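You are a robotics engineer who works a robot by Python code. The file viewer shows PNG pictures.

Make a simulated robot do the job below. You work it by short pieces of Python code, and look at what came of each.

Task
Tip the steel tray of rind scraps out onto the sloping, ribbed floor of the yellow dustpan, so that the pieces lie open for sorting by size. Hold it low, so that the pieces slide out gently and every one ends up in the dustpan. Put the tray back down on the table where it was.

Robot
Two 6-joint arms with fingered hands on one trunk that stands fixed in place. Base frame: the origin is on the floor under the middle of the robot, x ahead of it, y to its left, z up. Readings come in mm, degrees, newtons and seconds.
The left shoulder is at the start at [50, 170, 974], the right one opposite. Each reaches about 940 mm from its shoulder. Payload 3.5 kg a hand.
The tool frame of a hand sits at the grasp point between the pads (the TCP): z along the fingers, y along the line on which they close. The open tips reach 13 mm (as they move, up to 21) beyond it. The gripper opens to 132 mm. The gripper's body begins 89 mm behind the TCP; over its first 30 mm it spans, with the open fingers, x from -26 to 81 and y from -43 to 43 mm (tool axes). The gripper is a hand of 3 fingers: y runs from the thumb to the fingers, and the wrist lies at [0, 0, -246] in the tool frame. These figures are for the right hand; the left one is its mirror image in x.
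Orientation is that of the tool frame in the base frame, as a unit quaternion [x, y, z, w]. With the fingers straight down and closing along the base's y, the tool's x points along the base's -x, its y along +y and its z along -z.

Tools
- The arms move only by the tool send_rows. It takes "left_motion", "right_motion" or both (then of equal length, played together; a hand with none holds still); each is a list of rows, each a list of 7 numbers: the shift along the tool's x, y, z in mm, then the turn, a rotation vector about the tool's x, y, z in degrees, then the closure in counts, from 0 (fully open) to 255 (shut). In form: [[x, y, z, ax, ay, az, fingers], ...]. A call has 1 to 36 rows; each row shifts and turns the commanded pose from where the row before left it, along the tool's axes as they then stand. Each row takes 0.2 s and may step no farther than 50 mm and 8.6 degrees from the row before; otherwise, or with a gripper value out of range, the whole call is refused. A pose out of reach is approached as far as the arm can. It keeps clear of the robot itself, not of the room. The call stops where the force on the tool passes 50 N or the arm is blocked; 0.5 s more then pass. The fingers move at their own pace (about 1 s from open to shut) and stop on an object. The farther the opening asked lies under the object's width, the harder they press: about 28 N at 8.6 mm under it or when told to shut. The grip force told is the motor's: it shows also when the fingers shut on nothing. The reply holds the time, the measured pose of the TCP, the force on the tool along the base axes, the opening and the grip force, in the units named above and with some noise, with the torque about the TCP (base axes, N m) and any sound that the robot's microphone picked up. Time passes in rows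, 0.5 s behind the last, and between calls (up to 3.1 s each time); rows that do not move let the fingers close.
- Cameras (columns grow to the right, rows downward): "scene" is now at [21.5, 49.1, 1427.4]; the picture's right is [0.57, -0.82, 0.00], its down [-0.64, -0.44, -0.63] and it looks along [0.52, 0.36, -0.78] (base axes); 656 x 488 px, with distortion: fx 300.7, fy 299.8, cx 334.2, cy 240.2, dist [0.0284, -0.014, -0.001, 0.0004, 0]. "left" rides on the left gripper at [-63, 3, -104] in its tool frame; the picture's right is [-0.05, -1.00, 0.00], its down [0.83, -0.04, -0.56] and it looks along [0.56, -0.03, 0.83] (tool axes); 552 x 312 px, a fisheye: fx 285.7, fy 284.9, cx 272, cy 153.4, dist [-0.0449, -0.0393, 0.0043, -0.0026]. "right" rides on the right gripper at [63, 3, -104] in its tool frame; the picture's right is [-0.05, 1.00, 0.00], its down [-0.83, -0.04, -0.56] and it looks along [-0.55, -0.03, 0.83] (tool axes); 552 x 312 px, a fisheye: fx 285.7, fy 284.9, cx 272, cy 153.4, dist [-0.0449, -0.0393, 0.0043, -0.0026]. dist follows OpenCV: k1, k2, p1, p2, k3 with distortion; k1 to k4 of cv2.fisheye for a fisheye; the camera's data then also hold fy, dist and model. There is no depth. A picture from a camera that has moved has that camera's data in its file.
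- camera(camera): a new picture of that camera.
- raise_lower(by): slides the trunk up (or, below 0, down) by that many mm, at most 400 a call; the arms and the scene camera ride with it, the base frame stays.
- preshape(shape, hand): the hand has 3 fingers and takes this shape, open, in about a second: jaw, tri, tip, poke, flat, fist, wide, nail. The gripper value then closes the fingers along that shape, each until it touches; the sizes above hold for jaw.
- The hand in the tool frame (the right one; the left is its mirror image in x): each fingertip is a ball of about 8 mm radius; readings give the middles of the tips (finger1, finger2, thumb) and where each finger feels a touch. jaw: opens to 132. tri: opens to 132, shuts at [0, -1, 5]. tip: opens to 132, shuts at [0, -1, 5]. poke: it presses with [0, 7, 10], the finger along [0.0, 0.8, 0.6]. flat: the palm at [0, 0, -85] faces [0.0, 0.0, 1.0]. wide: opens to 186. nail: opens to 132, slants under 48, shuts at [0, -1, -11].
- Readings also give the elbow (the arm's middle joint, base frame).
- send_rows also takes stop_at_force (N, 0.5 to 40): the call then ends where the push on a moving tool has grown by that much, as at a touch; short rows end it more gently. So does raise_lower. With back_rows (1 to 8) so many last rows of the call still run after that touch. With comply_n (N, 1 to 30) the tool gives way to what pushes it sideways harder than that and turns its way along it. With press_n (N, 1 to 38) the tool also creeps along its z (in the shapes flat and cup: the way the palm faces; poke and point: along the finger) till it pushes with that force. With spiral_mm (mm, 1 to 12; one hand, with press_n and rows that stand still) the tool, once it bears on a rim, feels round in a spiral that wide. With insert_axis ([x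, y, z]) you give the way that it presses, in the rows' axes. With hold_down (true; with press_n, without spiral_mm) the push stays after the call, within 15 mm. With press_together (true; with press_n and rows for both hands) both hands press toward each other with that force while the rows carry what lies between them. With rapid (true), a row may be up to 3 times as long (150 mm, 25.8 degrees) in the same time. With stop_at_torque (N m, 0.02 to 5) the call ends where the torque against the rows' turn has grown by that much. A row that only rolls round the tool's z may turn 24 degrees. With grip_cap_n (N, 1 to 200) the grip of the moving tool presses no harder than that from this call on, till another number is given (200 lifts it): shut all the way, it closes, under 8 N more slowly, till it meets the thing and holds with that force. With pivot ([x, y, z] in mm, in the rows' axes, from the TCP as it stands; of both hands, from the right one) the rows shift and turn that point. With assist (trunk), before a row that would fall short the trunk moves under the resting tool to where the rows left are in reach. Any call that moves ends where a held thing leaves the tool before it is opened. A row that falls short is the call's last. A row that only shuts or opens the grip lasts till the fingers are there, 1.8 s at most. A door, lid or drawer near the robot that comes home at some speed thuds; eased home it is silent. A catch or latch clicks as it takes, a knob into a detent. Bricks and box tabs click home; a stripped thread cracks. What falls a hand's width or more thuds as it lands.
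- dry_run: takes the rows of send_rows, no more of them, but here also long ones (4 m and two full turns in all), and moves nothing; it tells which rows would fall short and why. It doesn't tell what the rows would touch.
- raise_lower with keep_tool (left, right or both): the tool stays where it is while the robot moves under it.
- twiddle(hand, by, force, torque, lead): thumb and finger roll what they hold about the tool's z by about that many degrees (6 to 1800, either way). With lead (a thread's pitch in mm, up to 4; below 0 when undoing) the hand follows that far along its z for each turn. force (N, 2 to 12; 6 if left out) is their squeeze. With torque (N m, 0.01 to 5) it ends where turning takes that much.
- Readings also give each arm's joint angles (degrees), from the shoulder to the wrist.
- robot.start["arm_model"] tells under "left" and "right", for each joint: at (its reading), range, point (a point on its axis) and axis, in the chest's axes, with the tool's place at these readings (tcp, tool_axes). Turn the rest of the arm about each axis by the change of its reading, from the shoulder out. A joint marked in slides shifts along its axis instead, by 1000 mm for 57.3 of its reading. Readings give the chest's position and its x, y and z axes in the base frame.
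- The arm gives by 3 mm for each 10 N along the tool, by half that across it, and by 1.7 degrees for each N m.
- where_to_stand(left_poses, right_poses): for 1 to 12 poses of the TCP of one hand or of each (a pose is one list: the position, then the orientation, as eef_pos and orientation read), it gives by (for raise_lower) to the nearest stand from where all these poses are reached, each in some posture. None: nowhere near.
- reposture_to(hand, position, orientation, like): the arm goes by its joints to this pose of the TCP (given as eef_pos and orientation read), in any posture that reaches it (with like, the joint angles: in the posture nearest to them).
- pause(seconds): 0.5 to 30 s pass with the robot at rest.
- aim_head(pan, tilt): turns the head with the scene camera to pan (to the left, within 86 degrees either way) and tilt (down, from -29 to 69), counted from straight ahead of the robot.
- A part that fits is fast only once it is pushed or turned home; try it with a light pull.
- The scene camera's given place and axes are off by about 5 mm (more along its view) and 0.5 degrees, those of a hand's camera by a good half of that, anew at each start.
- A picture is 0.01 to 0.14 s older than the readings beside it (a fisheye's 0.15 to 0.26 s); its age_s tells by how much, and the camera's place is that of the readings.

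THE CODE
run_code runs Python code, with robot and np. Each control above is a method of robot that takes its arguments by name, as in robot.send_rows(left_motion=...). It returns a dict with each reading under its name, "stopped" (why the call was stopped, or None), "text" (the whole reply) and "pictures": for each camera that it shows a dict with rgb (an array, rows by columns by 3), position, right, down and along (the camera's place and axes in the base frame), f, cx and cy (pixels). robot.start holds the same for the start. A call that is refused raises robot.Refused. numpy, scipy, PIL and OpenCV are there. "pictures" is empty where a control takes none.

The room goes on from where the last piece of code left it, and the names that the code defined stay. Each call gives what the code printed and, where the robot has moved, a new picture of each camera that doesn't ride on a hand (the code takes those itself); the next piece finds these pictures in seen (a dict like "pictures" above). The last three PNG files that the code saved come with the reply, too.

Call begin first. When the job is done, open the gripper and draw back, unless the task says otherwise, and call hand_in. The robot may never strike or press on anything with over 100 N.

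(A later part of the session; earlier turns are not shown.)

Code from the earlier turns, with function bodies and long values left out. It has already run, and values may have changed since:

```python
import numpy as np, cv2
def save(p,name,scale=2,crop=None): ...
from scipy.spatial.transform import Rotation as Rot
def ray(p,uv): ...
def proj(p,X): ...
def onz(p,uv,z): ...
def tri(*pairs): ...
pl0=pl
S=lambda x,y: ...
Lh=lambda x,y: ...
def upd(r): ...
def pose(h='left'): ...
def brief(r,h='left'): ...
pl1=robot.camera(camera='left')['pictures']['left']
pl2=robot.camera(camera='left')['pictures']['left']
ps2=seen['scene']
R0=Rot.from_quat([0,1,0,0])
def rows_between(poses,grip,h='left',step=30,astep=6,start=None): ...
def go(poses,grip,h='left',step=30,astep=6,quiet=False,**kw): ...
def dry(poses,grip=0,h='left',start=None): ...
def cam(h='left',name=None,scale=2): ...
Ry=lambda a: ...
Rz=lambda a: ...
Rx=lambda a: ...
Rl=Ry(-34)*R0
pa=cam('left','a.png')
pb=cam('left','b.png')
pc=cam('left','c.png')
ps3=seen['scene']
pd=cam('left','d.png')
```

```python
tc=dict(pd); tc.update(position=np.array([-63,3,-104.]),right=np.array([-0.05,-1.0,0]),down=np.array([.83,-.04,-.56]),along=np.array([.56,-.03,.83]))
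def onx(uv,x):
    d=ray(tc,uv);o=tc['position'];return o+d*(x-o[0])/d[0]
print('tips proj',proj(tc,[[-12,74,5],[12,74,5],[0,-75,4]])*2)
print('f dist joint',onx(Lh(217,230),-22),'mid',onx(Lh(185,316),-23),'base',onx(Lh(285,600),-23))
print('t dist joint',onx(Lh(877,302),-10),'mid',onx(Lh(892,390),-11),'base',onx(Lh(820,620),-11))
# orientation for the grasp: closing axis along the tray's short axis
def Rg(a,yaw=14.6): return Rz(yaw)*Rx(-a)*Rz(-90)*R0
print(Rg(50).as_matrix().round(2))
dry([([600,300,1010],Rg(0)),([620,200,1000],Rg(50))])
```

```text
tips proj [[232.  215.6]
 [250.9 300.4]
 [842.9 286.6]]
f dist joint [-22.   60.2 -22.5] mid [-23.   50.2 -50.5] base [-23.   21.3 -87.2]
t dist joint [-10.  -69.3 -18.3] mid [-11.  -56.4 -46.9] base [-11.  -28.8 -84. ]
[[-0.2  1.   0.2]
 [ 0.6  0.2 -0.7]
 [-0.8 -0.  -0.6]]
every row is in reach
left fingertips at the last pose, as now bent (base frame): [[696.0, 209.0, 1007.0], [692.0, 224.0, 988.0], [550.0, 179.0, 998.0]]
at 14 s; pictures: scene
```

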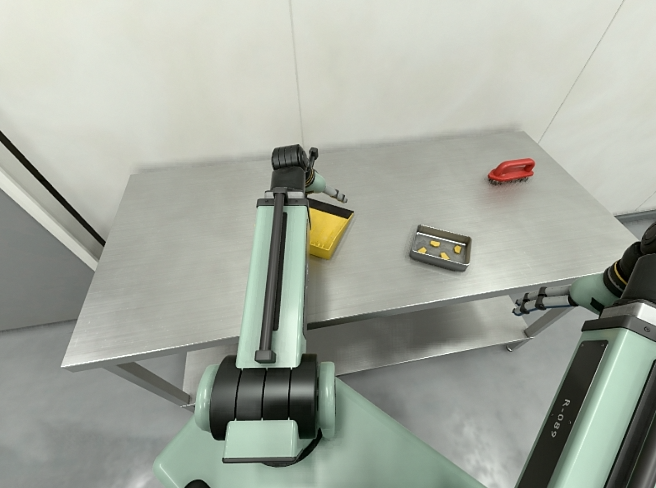

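```python
go([([600,380,1030],Rz(0)*Ry(-15)*R0),([600,290,1030],Rg(0))],0)
def Rfrom(z,x):
    z=np.array(z,float);z/=np.linalg.norm(z);x=np.array(x,float);x-=z*(x@z);x/=np.linalg.norm(x)
    return Rot.from_matrix(np.c_[x,np.cross(z,x),z])
az=lambda a,e=0:np.array([np.cos(np.radians(a))*np.cos(np.radians(e)),np.sin(np.radians(a))*np.cos(np.radians(e)),np.sin(np.radians(e))])
Rr1=Rfrom(az(70),az(-20))
Rr2=Rfrom(az(104.6,-34),az(104.6,56))
for R_ in (Rr1,Rr2):
    dry([([560,-150,1043],R0),([650,110,1060],R_)],h='right')
```

```text
t 18.3 stopped None
   eef_pos [600.5, 292.8, 1032.1]
   orientation [0.61, 0.792, 0.0, 0.004]
   force [0.1, -0.3, -0.7]
   torque [-0.01, 0.03, 0.0]
   gripper_width 132.2
   grasp_force 0.1
   joint angles [12.1, 105.2, 0.0, 9.5, 0.1, -105.1, 2.7]
   ["left joints allow a turn about the tool's z of: [170.0, -170.0]"]
right hand would fall short: row 2 (row 2: joint 3 at its end (1 is at the shoulder); short by 190.0 mm and 115.0 degrees; another posture of the arm reaches the last pose; with assist the robot looks for a place from which the rows are in reach)
right fingertips at the last pose, as now bent (base frame): [[664.0, 109.0, 985.0], [642.0, 117.0, 985.0], [653.0, 112.0, 1134.0]]
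every row is in reach
right fingertips at the last pose, as now bent (base frame): [[720.0, 137.0, 1066.0], [724.0, 124.0, 1046.0], [578.0, 93.0, 1056.0]]
at 18 s; pictures: scene
```

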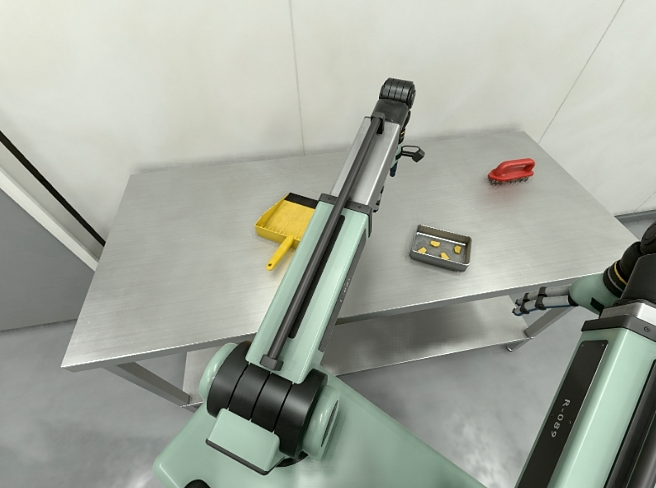

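```python
go([([600,300,1000],Rg(34))],0)
Rr3=Rfrom(az(104.6,0),[0,0,1])
path=[([560,-120,1060],R0),([600,0,1100],Rfrom(az(104.6,-60),az(104.6,30))),([626,180,1125],Rr3)]
dry(path,h='right')
```

```text
t 20.0 stopped None
   eef_pos [599.8, 298.2, 1000.4]
   orientation [0.586, 0.757, -0.18, 0.229]
   force [-0.1, -0.5, 0.4]
   torque [-0.01, -0.05, 0.01]
   gripper_width 132.2
   grasp_force 0.1
   joint angles [26.3, 98.0, 0.0, 9.5, 33.7, -103.4, -5.2]
   ["left joints allow a turn about the tool's z of: [160.0, -170.0]"]
every row is in reach
right fingertips at the last pose, as now bent (base frame): [[698.0, 202.0, 1136.0], [698.0, 202.0, 1112.0], [554.0, 163.0, 1124.0]]
at 20 s; pictures: scene
```

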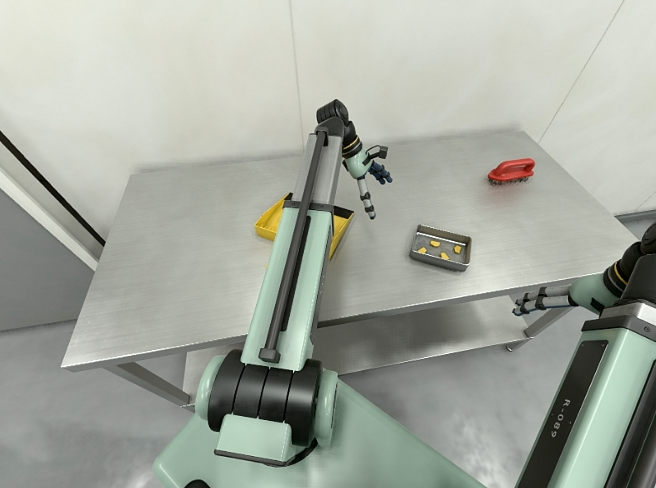

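```python
go(path,0,h='right')
q0=cam('right','a.png')
r=upd(robot.send_rows(left_motion=[[0,0,0,0,0,0,45]]*2)); print(r['left_gripper_width'],r['left_fingertips'])
q1=cam('right','b.png')
r=upd(robot.preshape(shape='wide',hand='left')); print(r['left_gripper_width'],r['left_fingertips'])
r=upd(robot.send_rows(left_motion=[[0,0,0,0,0,0,105]]*3)); print(r['left_gripper_width'],r['left_fingertips'])
q2=cam('right','c.png')
```

```text
t 27.5 stopped None
   eef_pos [627.4, 180.4, 1122.8]
   orientation [-0.431, -0.56, -0.431, 0.561]
   force [-0.1, -0.1, -0.2]
   torque [-0.01, -0.03, 0.01]
   gripper_width 131.8
   grasp_force 0.2
   joint angles [-9.6, 89.9, 0.0, 13.3, 90.1, -95.2, 0.1]
   ["right joints allow a turn about the tool's z of: [170.0, -170.0]"]
106.6 [[-12.2, 62.1, 5.8], [12.8, 62.2, 5.9], [0.9, -63.4, 4.0]]
185.6 [[-11.9, 100.0, -11.9], [11.6, 101.0, -12.2], [0.1, -101.2, -14.8]]
109.7 [[-12.5, 63.1, 4.8], [12.2, 63.2, 5.1], [-0.6, -63.2, 3.5]]
at 32 s; pictures: scene, a.png, b.png, c.png
```

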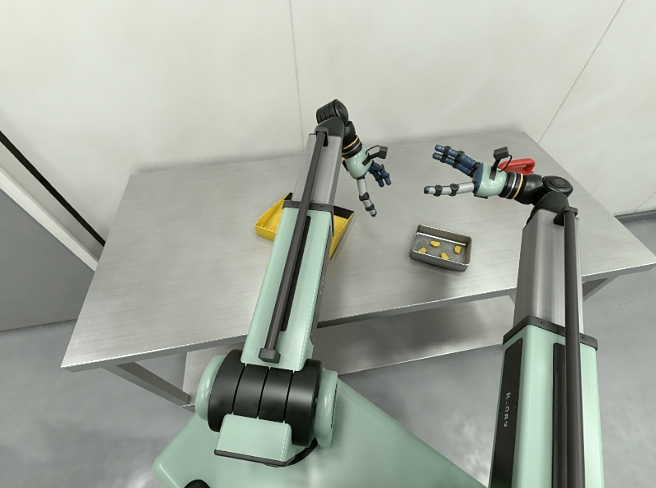

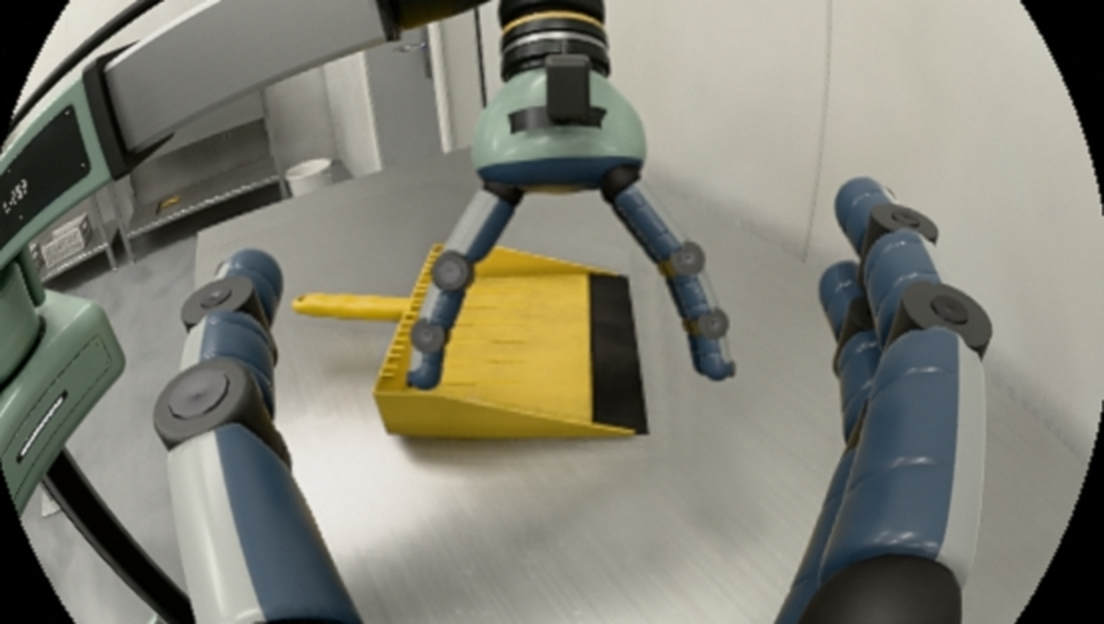

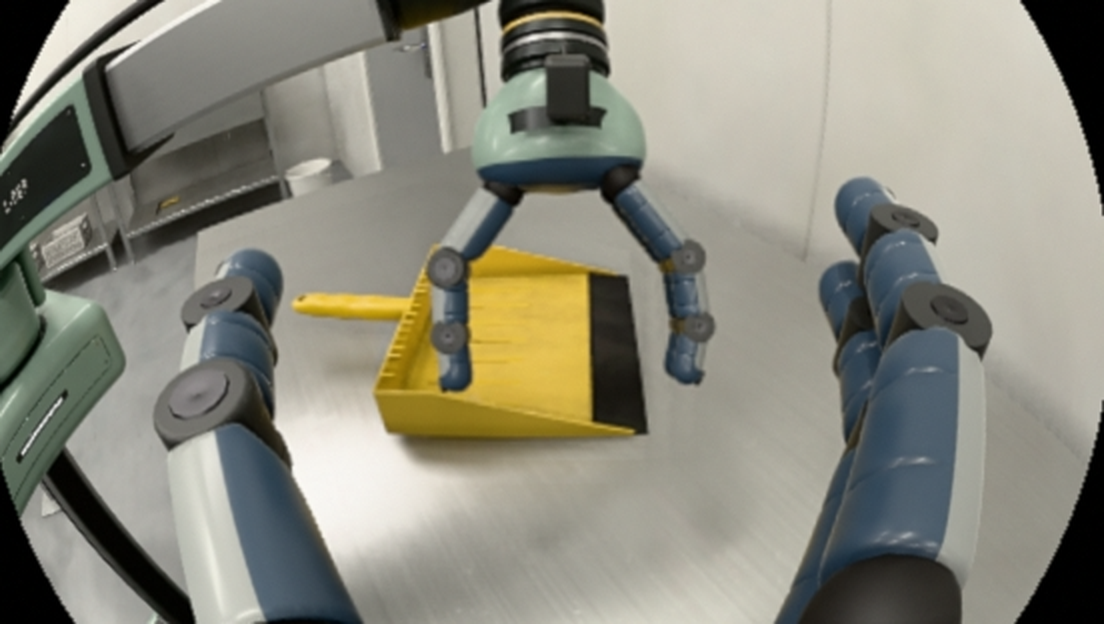

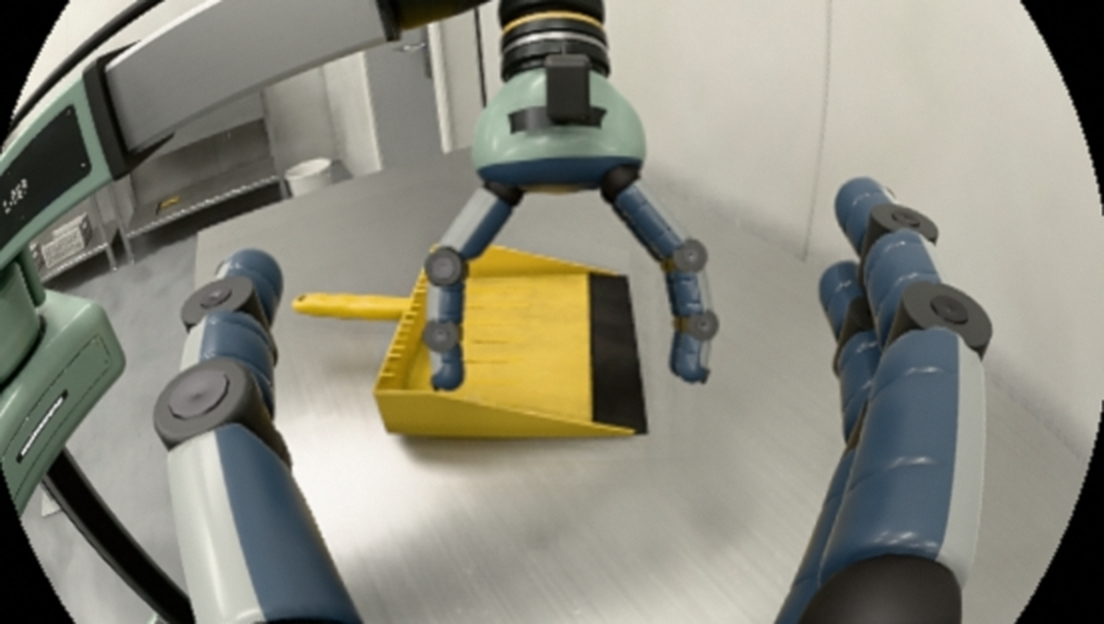

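```python
pL,RL=pose('left')
def tool_on(p,uv,x):
    d=RL.inv().apply(ray(p,uv));o=RL.inv().apply(p['position']-pL);return o+d*(x-o[0])/d[0]
for nm,q,pts in (('132',q0,[(687,258),(712,324),(714,363),(452,271),(429,337),(424,373)]),('110',q2,[(689,256),(702,324),(689,366),(445,267),(441,337),(447,375)])):
    print(nm,[tool_on(q,Lh(*u),x) for u,x in zip(pts,(-21,-21,-12,-9,-9,0))])
print('camera box',[tool_on(q0,Lh(*u),-75) for u in ((547,57),(590,57),(547,122),(590,122))])
r=upd(robot.send_rows(left_motion=[[0,0,0,0,0,0,30]]*3)); print(r['left_gripper_width'],r['left_fingertips'])
q3=cam('right','a.png')
print('floor corners',onz(pa,[Lh(424,428),Lh(381,225),Lh(693,159),Lh(731,360)],841))
save(pa,'b.png',5,(160,50,400,245))
save(pd,'c.png',10,(480,90,552,200))
```

```text
132 [array([-21. ,  58.4, -52.7]), array([-21. ,  69.7, -20.5]), array([-12. ,  72.8,  -0.4]), array([ -9. , -56.9, -51.3]), array([ -9. , -70. , -18.6]), array([  0. , -75.8,   0.7])]
110 [array([-21. ,  59.5, -53.8]), array([-21. ,  64.7, -20.7]), array([-12. ,  59.7,   0.4]), array([ -9. , -60.6, -53.6]), array([ -9. , -63.9, -18.5]), array([  0. , -63.7,   2. ])]
camera box [array([ -75. ,   -4.5, -133.6]), array([ -75. ,   13.1, -133. ]), array([ -75. ,   -5.6, -104.4]), array([ -75. ,   11.3, -103.8])]
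164.0 [[-12.7, 89.7, -4.9], [12.2, 90.0, -5.4], [0.2, -91.6, -6.2]]
floor corners [[578.5 152.4 841. ]
 [672.5 177.1 841. ]
 [712.5  30.7 841. ]
 [616.4   8.4 841. ]]
at 34 s; pictures: scene, a.png, b.png, c.png
```

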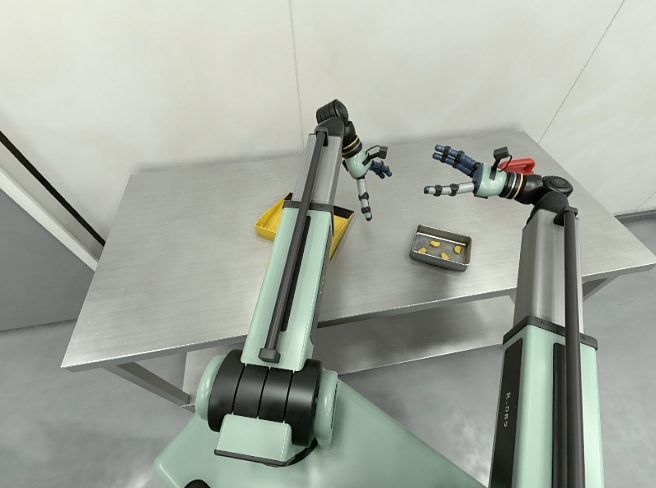

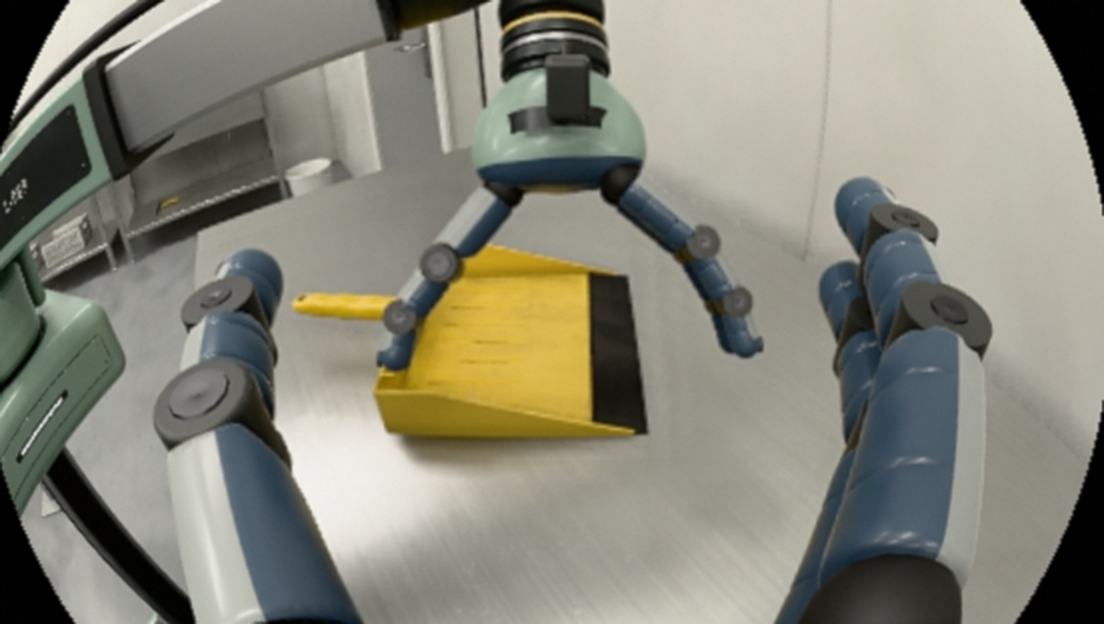

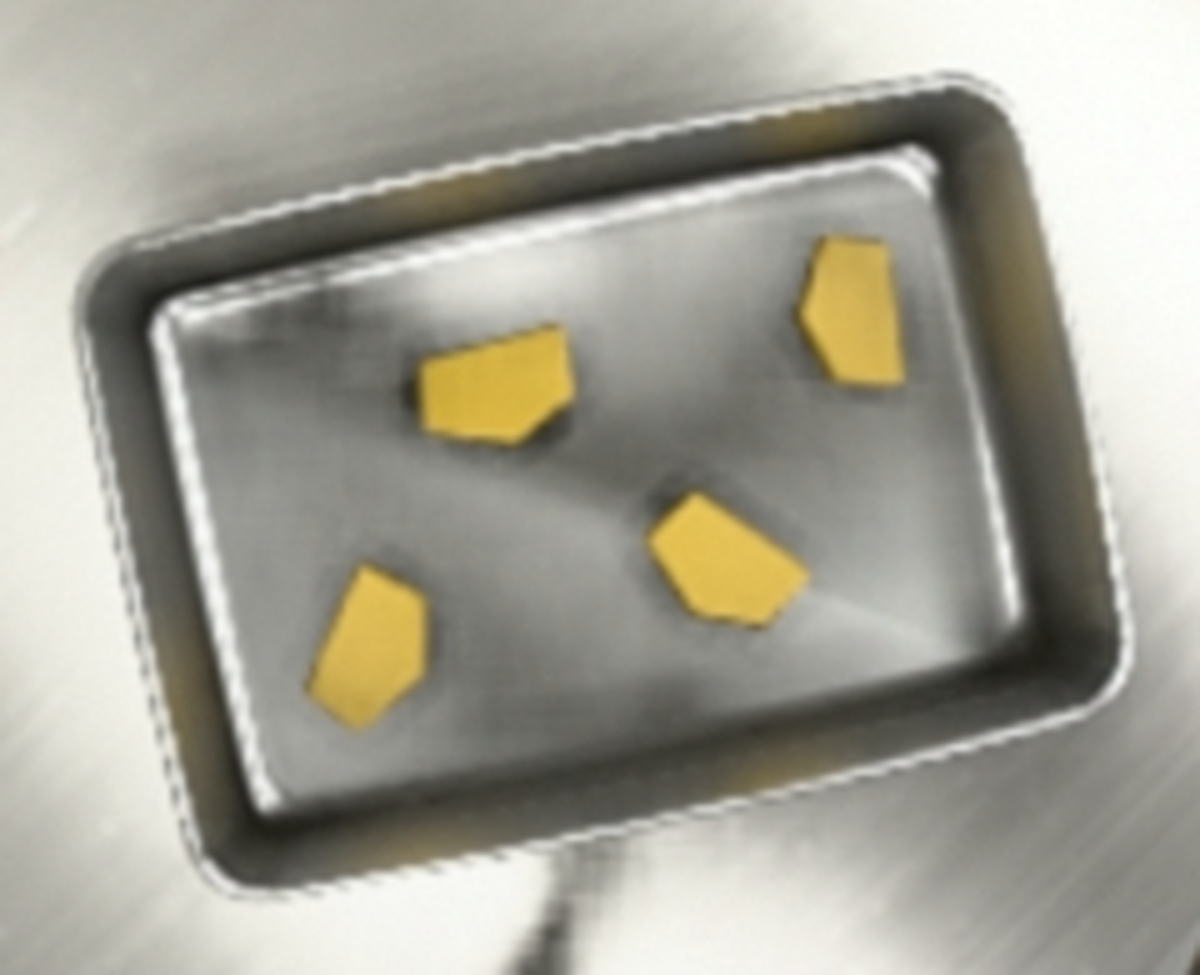

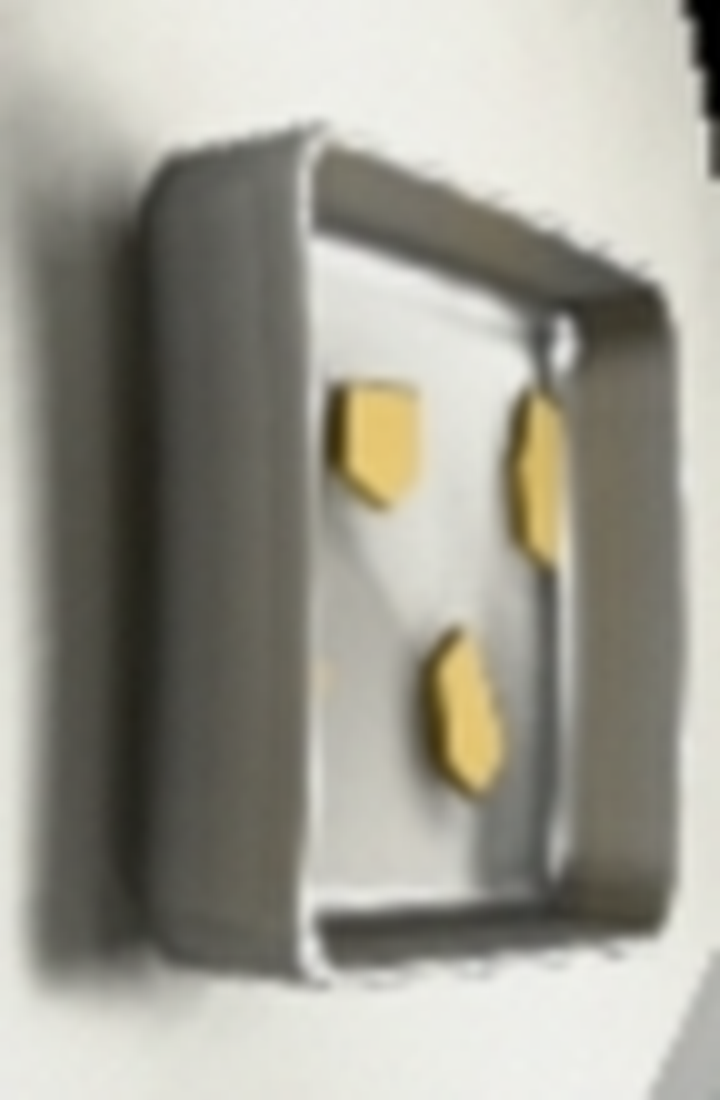

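```python
Robs=Rfrom(az(95,-12),[0,0,1])
go([([640,-30,1110],Rr3),([640,-80,1020],Robs)],0,h='right')
B=lambda x,y:(160+x/5-.4,50+y/5-.4)
edges={'far':[(200,222),(500,150),(880,78)],'near':[(330,888),(650,825),(1030,725)],'left':[(78,360),(125,590),(175,800)],'right':[(1030,170),(1082,380),(1127,590)]}
T0=np.array([641,92,0.]);yaw=14.6
for k,e in edges.items():
    X=onz(pa,[B(*u) for u in e],878)
    print(k,Rz(-yaw).apply(X-T0)[:,:2].tolist())
q4=cam('right','a.png')
```

```text
t 37.0 stopped None
   eef_pos [639.4, -81.7, 1020.4]
   orientation [0.523, 0.574, 0.427, -0.464]
   force [-0.1, 0.4, 0.0]
   torque [-0.01, 0.01, -0.03]
   gripper_width 131.8
   grasp_force 0.0
   joint angles [14.2, 85.0, 0.0, 12.3, 76.0, -107.6, -9.3]
   ["right joints allow a turn about the tool's z of: [180.0, -160.0]"]
far [[57.52841712403535, 55.68330131470555], [58.35642994409377, 6.093295683056124], [59.47561049177166, -58.15177736099523]]
near [[-51.73129361615345, 57.29088545743354], [-51.890327355612136, 5.005352966542382], [-50.74092490392371, -60.0120730697547]]
left [[40.04200914965758, 79.87555079844483], [1.9453860462500676, 79.31461288462172], [-32.88002940958471, 78.99898884726342]]
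right [[39.89896984641275, -80.4829756406469], [3.4365928425238628, -80.84461127707519], [-32.64886073395395, -81.69436813121129]]
at 37 s; pictures: scene, a.png
```

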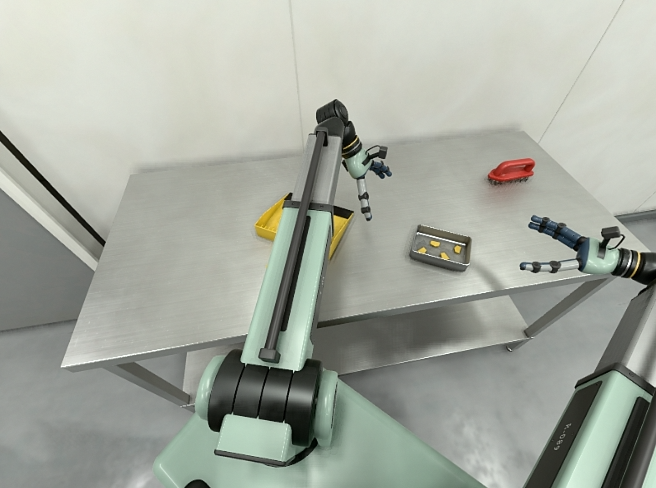

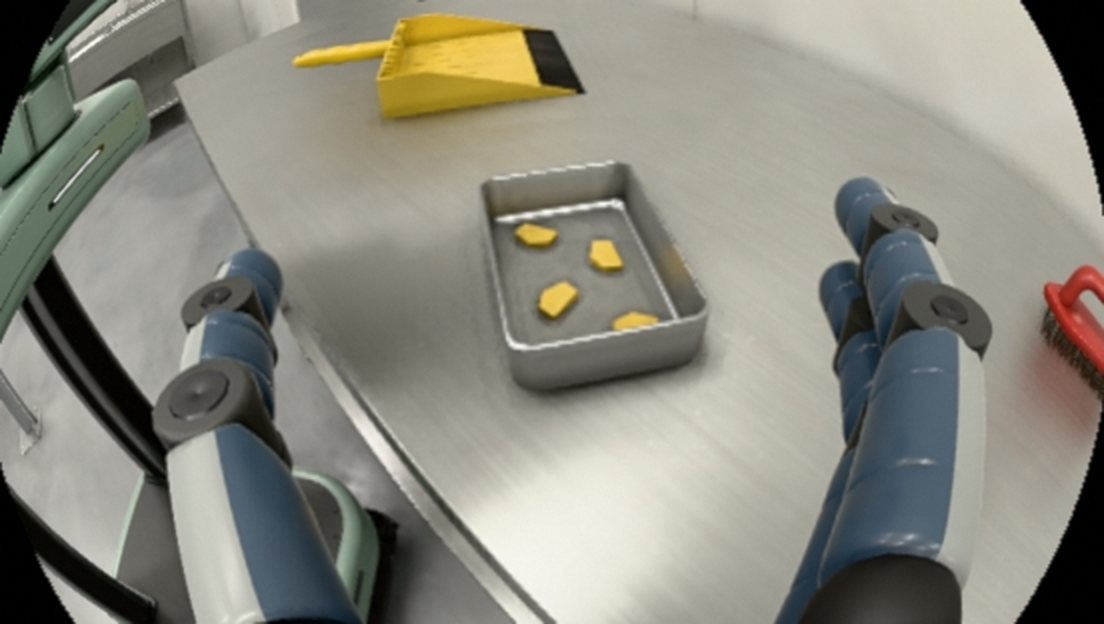

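```python
yaw=15.2
RG=Rg(50,yaw)
go([([610,250,920],RG)],105)
go([([610,250,875],RG)],105,step=15,stop_at_force=4)
r=go([([610,250,845],RG)],105,step=1.5,stop_at_force=2.5)
print(r['text'])
p,R=pose(); print(p+R.apply(np.array(r['left_fingertips'])))
```

```text
t 38.5 stopped None
   eef_pos [608.4, 248.8, 917.3]
   orientation [0.551, 0.719, -0.256, 0.339]
   force [0.4, -0.1, 0.4]
   torque [-0.01, 0.0, 0.03]
   gripper_width 112.1
   grasp_force 2.0
   joint angles [26.9, 85.4, 0.0, 8.9, 49.0, -95.7, -11.2]
   ["left joints allow a turn about the tool's z of: [160.0, -180.0]"]
t 40.6 stopped None
   eef_pos [611.4, 252.6, 876.6]
   orientation [0.551, 0.72, -0.255, 0.336]
   force [1.0, -0.4, -0.6]
   torque [0.01, 0.0, 0.01]
   gripper_width 108.3
   grasp_force 0.0
   joint angles [26.9, 81.4, 0.0, 9.3, 48.4, -93.1, -14.1]
   ["left joints allow a turn about the tool's z of: [150.0, -180.0]"]
t 42.6 stopped stopped in row 7 (left hand): the force on the tool changed by as much as was asked; the commanded pose now lies on the row's line, as far along as the tool got
   eef_pos [611.6, 251.8, 870.8]
   orientation [0.552, 0.72, -0.255, 0.335]
   force [0.1, 0.4, 0.5]
   torque [-0.01, -0.03, 0.01]
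   gripper_width 109.4
   grasp_force 0.1
   joint angles [26.9, 80.8, 0.0, 9.3, 48.4, -92.7, -14.6]
   ["left joints allow a turn about the tool's z of: [150.0, -180.0]", "stopped in row 7 (left hand): the force on the tool changed by as much as was asked; the commanded pose now lies on the row's line, as far along as the tool got"]
t: 42.6
left_eef_pos: [611.6, 251.8, 870.8]
left_orientation: [0.552, 0.72, -0.255, 0.335]
left_force: [0.1, 0.4, 0.5]
left_torque: [-0.01, -0.03, 0.01]
left_gripper_width: 109.4
left_grasp_force: 0.1
left_shape: wide
left_fingertips: [[-11.0, 62.8, 4.4], [12.3, 63.0, 4.6], [-0.4, -64.0, 3.0]]
left_touch: [-, [16.4, 67.4, 13.0], -]
left_joint angles: [26.9, 80.8, 0.0, 9.3, 48.4, -92.7, -14.6]
left_elbow: [476.0, 385.8, 1046.3]
right_eef_pos: [638.9, -81.3, 1020.2]
right_orientation: [0.524, 0.574, 0.427, -0.463]
right_force: [-1.0, 0.2, -0.2]
right_torque: [0.0, -0.01, 0.0]
right_gripper_width: 131.8
right_grasp_force: 0.0
right_shape: jaw
right_fingertips: [[11.9, 73.9, 5.4], [-12.6, 73.7, 4.7], [-0.8, -74.6, 4.5]]
right_joint angles: [14.2, 85.0, 0.0, 12.2, 76.0, -107.6, -9.3]
right_elbow: [568.9, -298.4, 1076.6]
left joints allow a turn about the tool's z of: [150.0, -180.0]
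trunk travel left (down, up): [-608.0, 102.0]
chest position: [-2.6, 3.4, 1123.3]
chest axes: [[1.0, 0.0, 0.0023], [0.0, 1.0, -0.0028], [-0.0023, 0.0028, 1.0]]
head pan, tilt: [34.5, 50.9]
stopped in row 7 (left hand): the force on the tool changed by as much as was asked; the commanded pose now lies on the row's line, as far along as the tool got
[[674.9 258.1 876.5]
 [671.3 272.5 858.6]
 [550.5 232.6 869. ]]
at 43 s; pictures: scene
```

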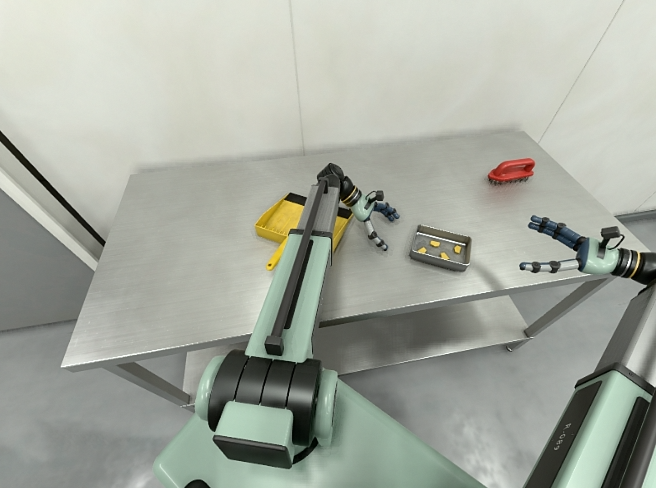

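```python
def touchpts(r,h='left'):
    p,R=pose(h); t=r.get(h+'_touch')
    print('touch',t)
    return t
r=upd(robot.pause(seconds=1)); print(r['left_eef_pos'],r['left_force'],r.get('left_touch'))
go([([610,250,880],RG)],105,step=5)
r=go([([610,250,860],RG)],105,step=0.8,stop_at_force=3); print(r.get('left_touch'),r['left_fingertips'])
r=upd(robot.pause(seconds=1)); print(r['left_eef_pos'],r['left_force'],r.get('left_touch'))
go([([610,250,930],RG)],105,step=15)
r=upd(robot.pause(seconds=1))
pe=cam('left','a.png'); q5=cam('right','b.png')
print(pe['position'],q5['position'])
```

```text
[611.6, 251.8, 871.0] [0.1, -0.3, -0.2] None
t 44.3 stopped None
   eef_pos [610.1, 250.2, 879.5]
   orientation [0.549, 0.721, -0.259, 0.334]
   force [-0.4, 0.5, 1.0]
   torque [0.01, 0.01, -0.02]
   gripper_width 109.3
   grasp_force 0.1
   joint angles [26.8, 81.5, 0.0, 9.3, 48.5, -93.5, -13.6]
   ["left joints allow a turn about the tool's z of: [150.0, -180.0]"]
t 47.8 stopped stopped in row 15 (left hand): the force on the tool changed by as much as was asked; the commanded pose now lies on the row's line, as far along as the tool got
   eef_pos [610.4, 249.1, 871.4]
   orientation [0.549, 0.721, -0.257, 0.336]
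   force [-1.0, 0.3, 0.8]
   torque [0.01, -0.08, 0.05]
   gripper_width 109.2
   grasp_force 0.0
   joint angles [26.8, 80.7, 0.0, 9.3, 48.6, -92.8, -14.3]
   ["left joints allow a turn about the tool's z of: [150.0, -180.0]", "stopped in row 15 (left hand): the force on the tool changed by as much as was asked; the commanded pose now lies on the row's line, as far along as the tool got"]
[None, [15.9, 68.8, 13.3], None] [[-11.0, 62.8, 4.4], [11.8, 63.2, 5.2], [-0.4, -64.0, 3.0]]
[610.5, 248.9, 871.5] [-0.1, 0.4, 1.2] [None, [16.1, 68.2, 13.6], None]
t 50.3 stopped None
   eef_pos [609.4, 248.1, 930.7]
   orientation [0.551, 0.72, -0.255, 0.336]
   force [0.5, -1.0, -0.9]
   torque [0.0, 0.02, -0.01]
   gripper_width 109.0
   grasp_force 0.1
   joint angles [26.7, 86.5, 0.0, 8.8, 48.8, -96.3, -10.2]
   ["left joints allow a turn about the tool's z of: [160.0, -180.0]"]
[ 601.1  288.1 1045.2] [ 647.6 -170.8 1101.5]
at 51 s; pictures: scene, a.png, b.png
```

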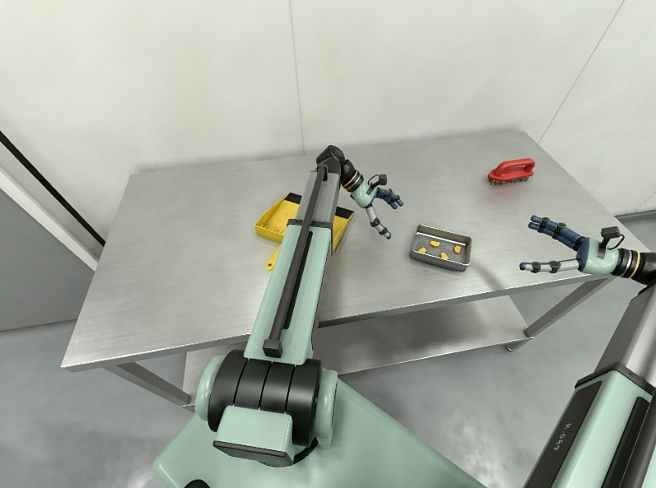

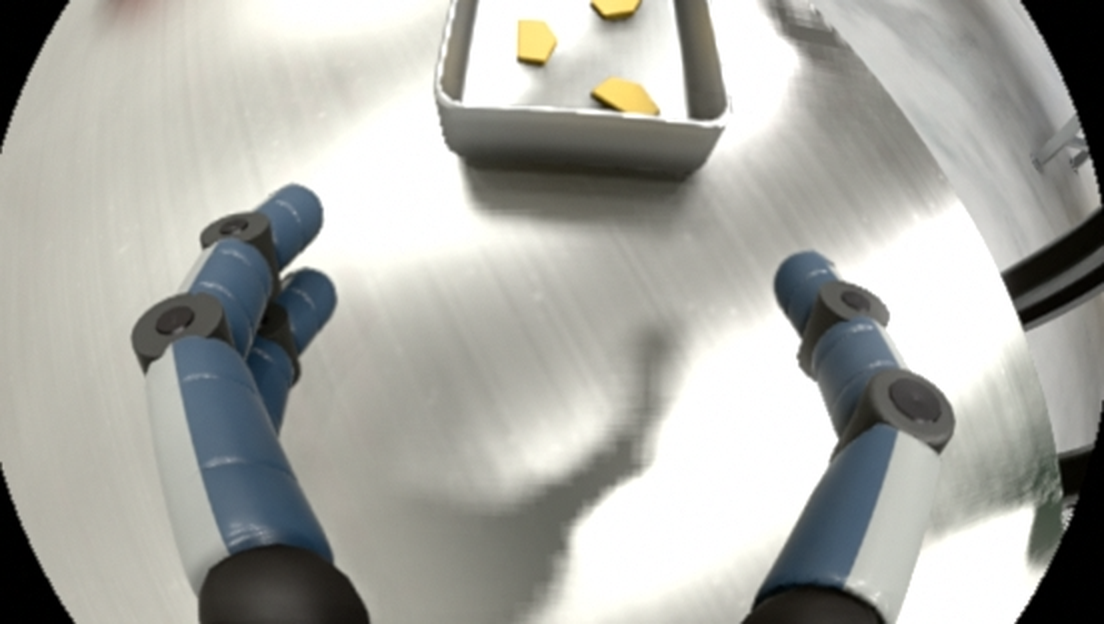

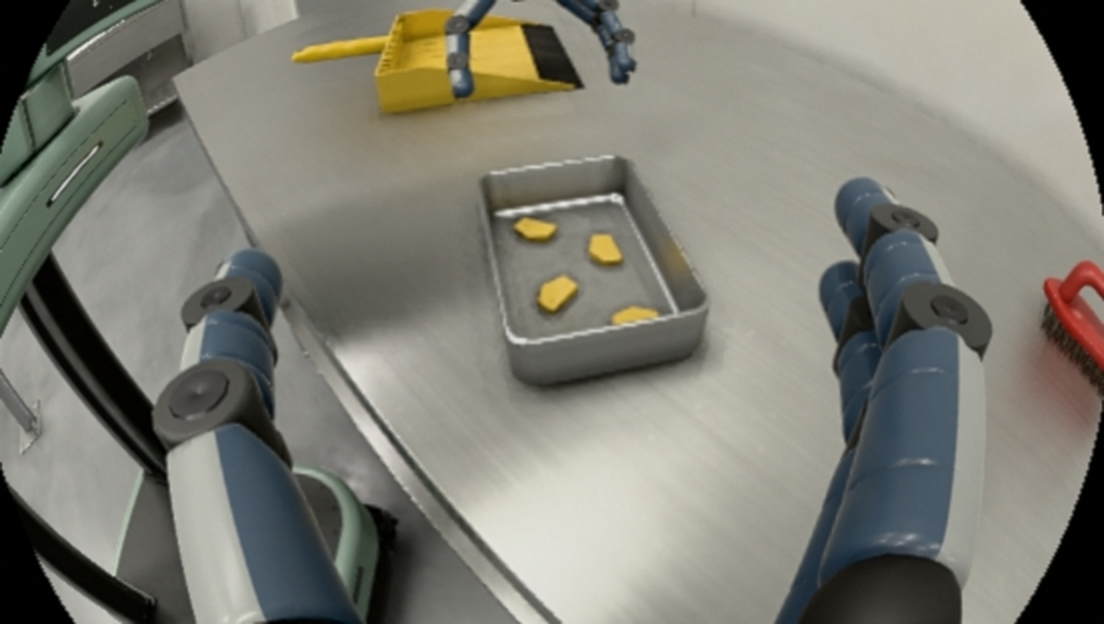

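```python
def ycent(p,minA=6):
    hsv=cv2.cvtColor(p['rgb'],cv2.COLOR_RGB2HSV)
    m=((hsv[...,0]>15)&(hsv[...,0]<32)&(hsv[...,1]>110)&(hsv[...,2]>120)).astype(np.uint8)
    n,l,s,c=cv2.connectedComponentsWithStats(m)
    return [(tuple(c[i].round(1)),int(s[i,4])) for i in range(1,n) if s[i,4]>=minA]
ps4=seen['scene']
for p in (pe,q5,ps4,pa,pl0): print(ycent(p))
print('FL',tri((pe,Lh(441,101)),(q5,Lh(623,157))))
print('NL',tri((pe,Lh(727,123)),(q5,Lh(483,177))))
print('p2',tri((pe,Lh(535,42)),(q5,Lh(604,248))))
print('p1',tri((pe,Lh(626,98)),(q5,Lh(535,229))))
go([([632,130,960],RG)],30)
r=upd(robot.pause(seconds=1.5))
pf=cam('left','a.png'); q6=cam('right','b.png')
print(ycent(pf),ycent(q6))
```

```text
[((np.float64(307.7), np.float64(2.9)), 147), ((np.float64(267.2), np.float64(21.1)), 274), ((np.float64(312.1), np.float64(48.0)), 313)]
[((np.float64(200.1), np.float64(29.6)), 1920), ((np.float64(251.3), np.float64(29.4)), 1173), ((np.float64(267.2), np.float64(113.7)), 153), ((np.float64(301.9), np.float64(124.3)), 171), ((np.float64(277.8), np.float64(146.0)), 208), ((np.float64(316.4), np.float64(157.0)), 109)]
[((np.float64(276.0), np.float64(220.2)), 1122), ((np.float64(338.6), np.float64(228.5)), 317), ((np.float64(434.5), np.float64(243.6)), 36), ((np.float64(457.0), np.float64(248.7)), 40), ((np.float64(272.0), np.float64(260.4)), 113), ((np.float64(421.9), np.float64(249.9)), 25), ((np.float64(443.7), np.float64(255.5)), 29)]
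[((np.float64(330.1), np.float64(112.1)), 468), ((np.float64(258.7), np.float64(127.1)), 546), ((np.float64(34.1), np.float64(240.2)), 6595), ((np.float64(303.8), np.float64(162.1)), 518), ((np.float64(233.7), np.float64(179.0)), 515), ((np.float64(58.9), np.float64(214.9)), 15)]
[((np.float64(362.7), np.float64(40.4)), 1562), ((np.float64(469.9), np.float64(34.1)), 789), ((np.float64(19.4), np.float64(218.8)), 3157)]
FL (array([665.6, 185.2, 890.9]), [2.1, 2.1])
NL (array([569.1, 160.2, 889.8]), [0.9, 0.9])
p2 (array([652.2, 120.5, 858.8]), [2.0, 2.0])
p1 (array([605.9, 139.4, 859.6]), [0.7, 0.7])
t 52.9 stopped None
   eef_pos [633.9, 130.8, 958.0]
   orientation [0.55, 0.72, -0.257, 0.336]
   force [0.0, 0.6, 0.0]
   torque [0.01, -0.03, 0.0]
   gripper_width 161.8
   grasp_force 0.1
   joint angles [14.7, 89.3, 0.0, 7.8, 49.8, -89.2, 0.0]
   ["left joints allow a turn about the tool's z of: [170.0, -170.0]"]
[((np.float64(254.9), np.float64(84.2)), 445), ((np.float64(298.5), np.float64(122.2)), 441), ((np.float64(249.7), np.float64(156.5)), 558), ((np.float64(300.2), np.float64(198.3)), 582)] [((np.float64(193.3), np.float64(25.0)), 1197), ((np.float64(246.8), np.float64(30.9)), 1273), ((np.float64(267.5), np.float64(113.8)), 139), ((np.float64(301.9), np.float64(123.9)), 176), ((np.float64(277.7), np.float64(145.6)), 211), ((np.float64(316.2), np.float64(156.9)), 117)]
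at 54 s; pictures: scene, a.png, b.png
```

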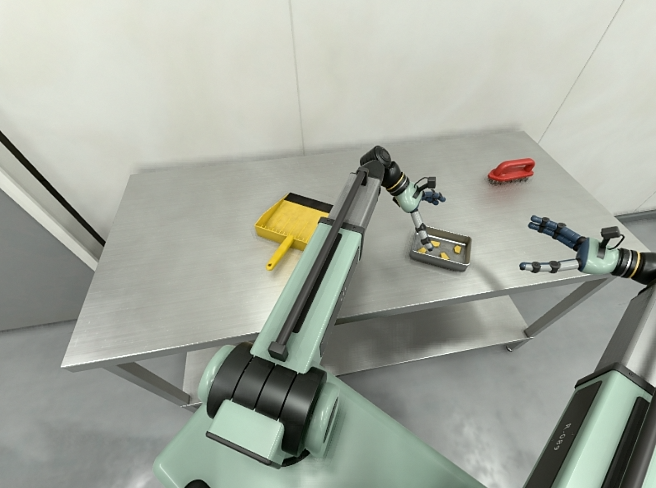

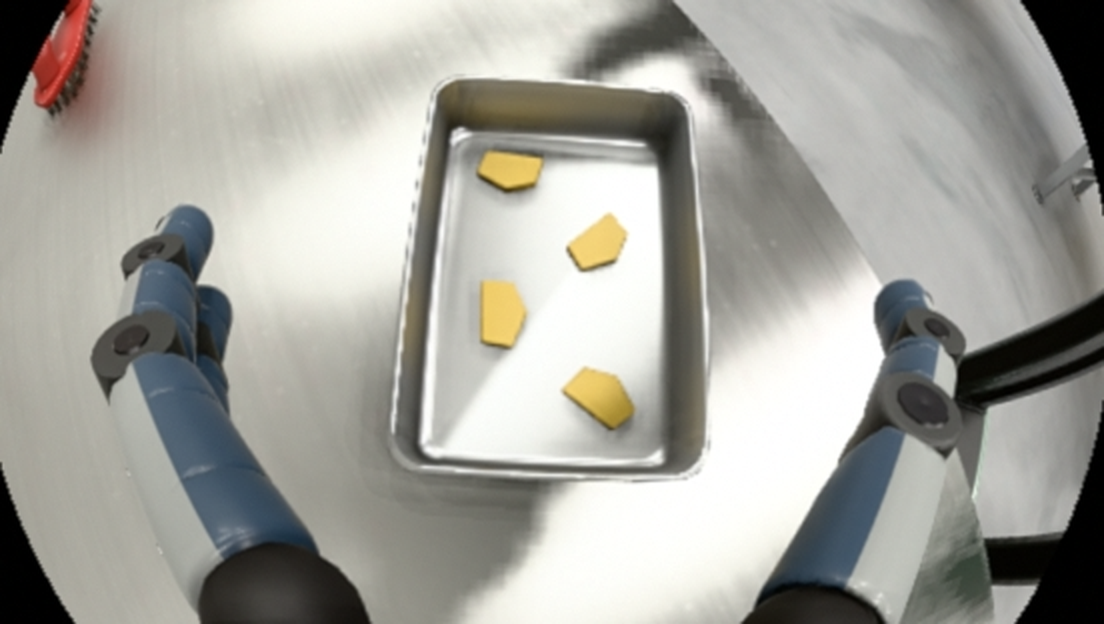

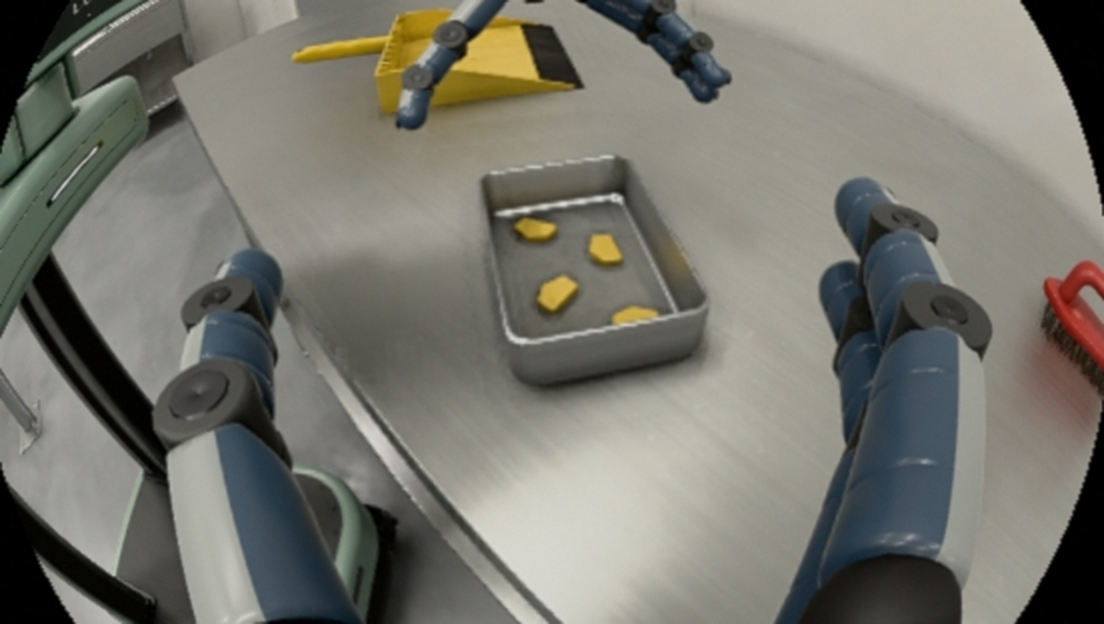

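```python
edges={'far':[(428,110),(407,260),(391,420)],'near':[(694,125),(707,280),(709,435)],'left':[(440,476),(550,479),(665,480)],'right':[(470,75),(560,80),(655,87)]}
for z in (888,890):
  for k,e in edges.items():
    X=onz(pf,[Lh(*u) for u in e],z)
    print(z,k,Rz(-yaw).apply(X-T0)[:,:2].round(1).tolist())
print('p1',tri((pf,(300.2,198.3)),(q6,(267.5,113.8))),'p2',tri((pf,(249.7,156.5)),(q6,(301.9,123.9))),'p3',tri((pf,(298.5,122.2)),(q6,(277.7,145.6))))
print('FR',tri((pf,Lh(441,80)),(q6,Lh(705,307))),'NR',tri((pf,Lh(686,98)),(q6,Lh(512,342))))
print('FL',tri((pf,Lh(399,464)),(q6,Lh(623,157))),'NL',tri((pf,Lh(700,470)),(q6,Lh(483,177))))
print('dustpan')
print('lip R',onz(pd,Lh(713,118),851),onz(q1,Lh(648,433),851),onz(q6,Lh(584,88),851),onz(ps3,(354.5,212),851))
print('lip L',onz(pd,Lh(263,88),851),onz(q1,Lh(627,277),851))
print('back R bottom',onz(q1,Lh(386,432),850),onz(q6,Lh(386,113),850))
print('back R top',tri((q1,Lh(375,392)),(pd,Lh(697,573)),(q6,Lh(375,72))))
print('back L top',tri((q1,Lh(436,245)),(pl2,Lh(100,308))))
print('lip in R',tri((q1,Lh(594,423)),(pd,Lh(710,198))),'L',tri((q1,Lh(590,274)),(pd,Lh(246,162))))
print('knee R',tri((q1,Lh(447,393)),(pd,Lh(718,470))))
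print('handle end',tri((q1,Lh(293,303)),(ps4,(268.5,270))))
save(q1,'a.png',6,(135,110,335,230))
```

```text
888 far [[50.6, -56.5], [50.1, 9.0], [50.3, 65.5]]
888 near [[-57.8, -57.0], [-57.5, 11.1], [-56.5, 66.8]]
888 left [[32.8, 82.9], [-2.9, 82.0], [-41.1, 82.0]]
888 right [[35.5, -75.6], [-2.1, -74.6], [-42.5, -75.3]]
890 far [[50.2, -55.1], [49.6, 9.8], [49.8, 65.7]]
890 near [[-57.1, -55.5], [-56.8, 11.8], [-55.9, 67.0]]
890 left [[32.5, 82.9], [-2.8, 81.9], [-40.6, 82.0]]
890 right [[35.2, -74.0], [-2.0, -73.0], [-41.9, -73.7]]
p1 (array([606.8, 135.4, 863.5]), [0.7, 0.7]) p2 (array([653.3, 115.8, 862.7]), [1.0, 1.0]) p3 (array([624.5,  75.8, 861.3]), [0.5, 0.5])
FR (array([705.7,  36.2, 890.9]), [1.0, 1.0]) NR (array([607.2,  10.4, 889.8]), [1.1, 1.1])
FL (array([665.7, 181.3, 893.6]), [1.7, 1.7]) NL (array([570.9, 154.6, 893.3]), [0.4, 0.4])
dustpan
lip R [634.  391.6 851. ] [638.1 400.  851. ] [635.4 404.1 851. ] [648.6 394.6 851. ]
lip L [585.8 623.2 851. ] [586.2 638.4 851. ]
back R bottom [424.5 354.5 850. ] [425.3 359.  850. ]
back R top (array([428.9, 350.1, 902.4]), [1.9, 1.5, 3.4])
back L top (array([407.3, 533.7, 932.6]), [0.9, 0.9])
lip in R (array([592.2, 388. , 865.1]), [3.8, 3.8]) L (array([545.8, 606.8, 867.5]), [3.7, 3.7])
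knee R (array([482.2, 362.1, 902.4]), [5.9, 5.9])
handle end (array([285.6, 437.3, 912.1]), [0.4, 0.4])
at 54 s; pictures: a.png
```

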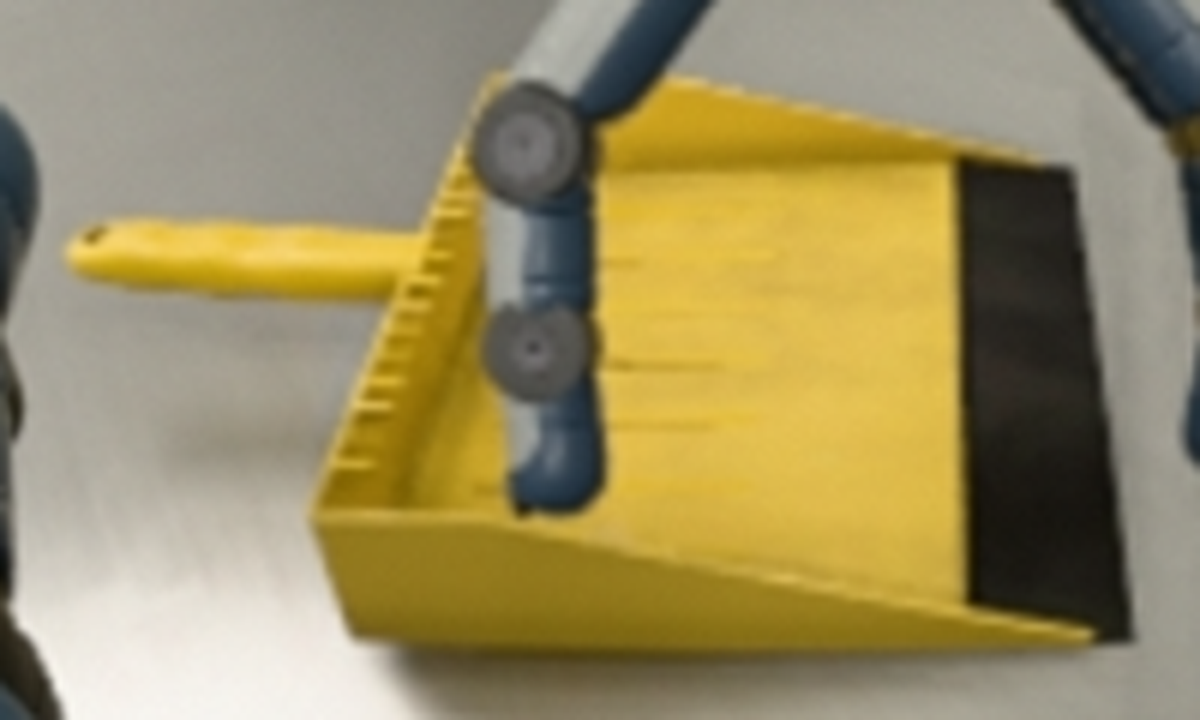

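```python
TC=np.array([636.5,95.2,850.]); vT=Rz(yaw).apply([0,1,0]); uT=Rz(yaw).apply([1,0,0])
G=TC+22*vT+np.array([0,0,26.5]); print(G)
go([(G+[0,0,45],RG)],30,step=15)
go([(G,RG)],30,step=5,stop_at_force=4)
r=upd(robot.send_rows(left_motion=[[0,0,0,0,0,0,g] for g in (45,60,72,82,82,82,82,82)])); brief(r); print(r.get('left_touch'))
pg=cam('left','a.png'); q7=cam('right'); save(q7,'b.png',5,(190,30,400,210))
```

```text
[630.7 116.4 876.5]
t 55.6 stopped None
   eef_pos [630.2, 117.8, 923.2]
   orientation [0.552, 0.719, -0.255, 0.337]
   force [-0.7, 0.2, -0.4]
   torque [0.04, 0.01, 0.02]
   gripper_width 161.8
   grasp_force 0.0
   joint angles [13.4, 85.6, 0.0, 7.4, 50.0, -85.6, -2.4]
   ["left joints allow a turn about the tool's z of: [170.0, -170.0]"]
t 58.1 stopped None
   eef_pos [628.6, 115.8, 876.8]
   orientation [0.551, 0.721, -0.258, 0.332]
   force [0.5, 0.2, 0.5]
   torque [0.03, -0.01, 0.02]
   gripper_width 161.8
   grasp_force 0.0
   joint angles [13.3, 80.8, 0.0, 7.7, 50.1, -82.9, -5.5]
   ["left joints allow a turn about the tool's z of: [160.0, -170.0]"]
t 62.7 stopped None
   eef_pos [628.6, 115.9, 876.7]
   orientation [0.551, 0.721, -0.258, 0.332]
   force [-0.3, 0.0, 0.0]
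   torque [-0.03, -0.02, 0.05]
   gripper_width 126.5
   grasp_force 0.0
   joint angles [13.3, 80.8, 0.0, 7.7, 50.1, -82.9, -5.5]
   ["left joints allow a turn about the tool's z of: [160.0, -170.0]"]
None
at 63 s; pictures: scene, a.png, b.png
```

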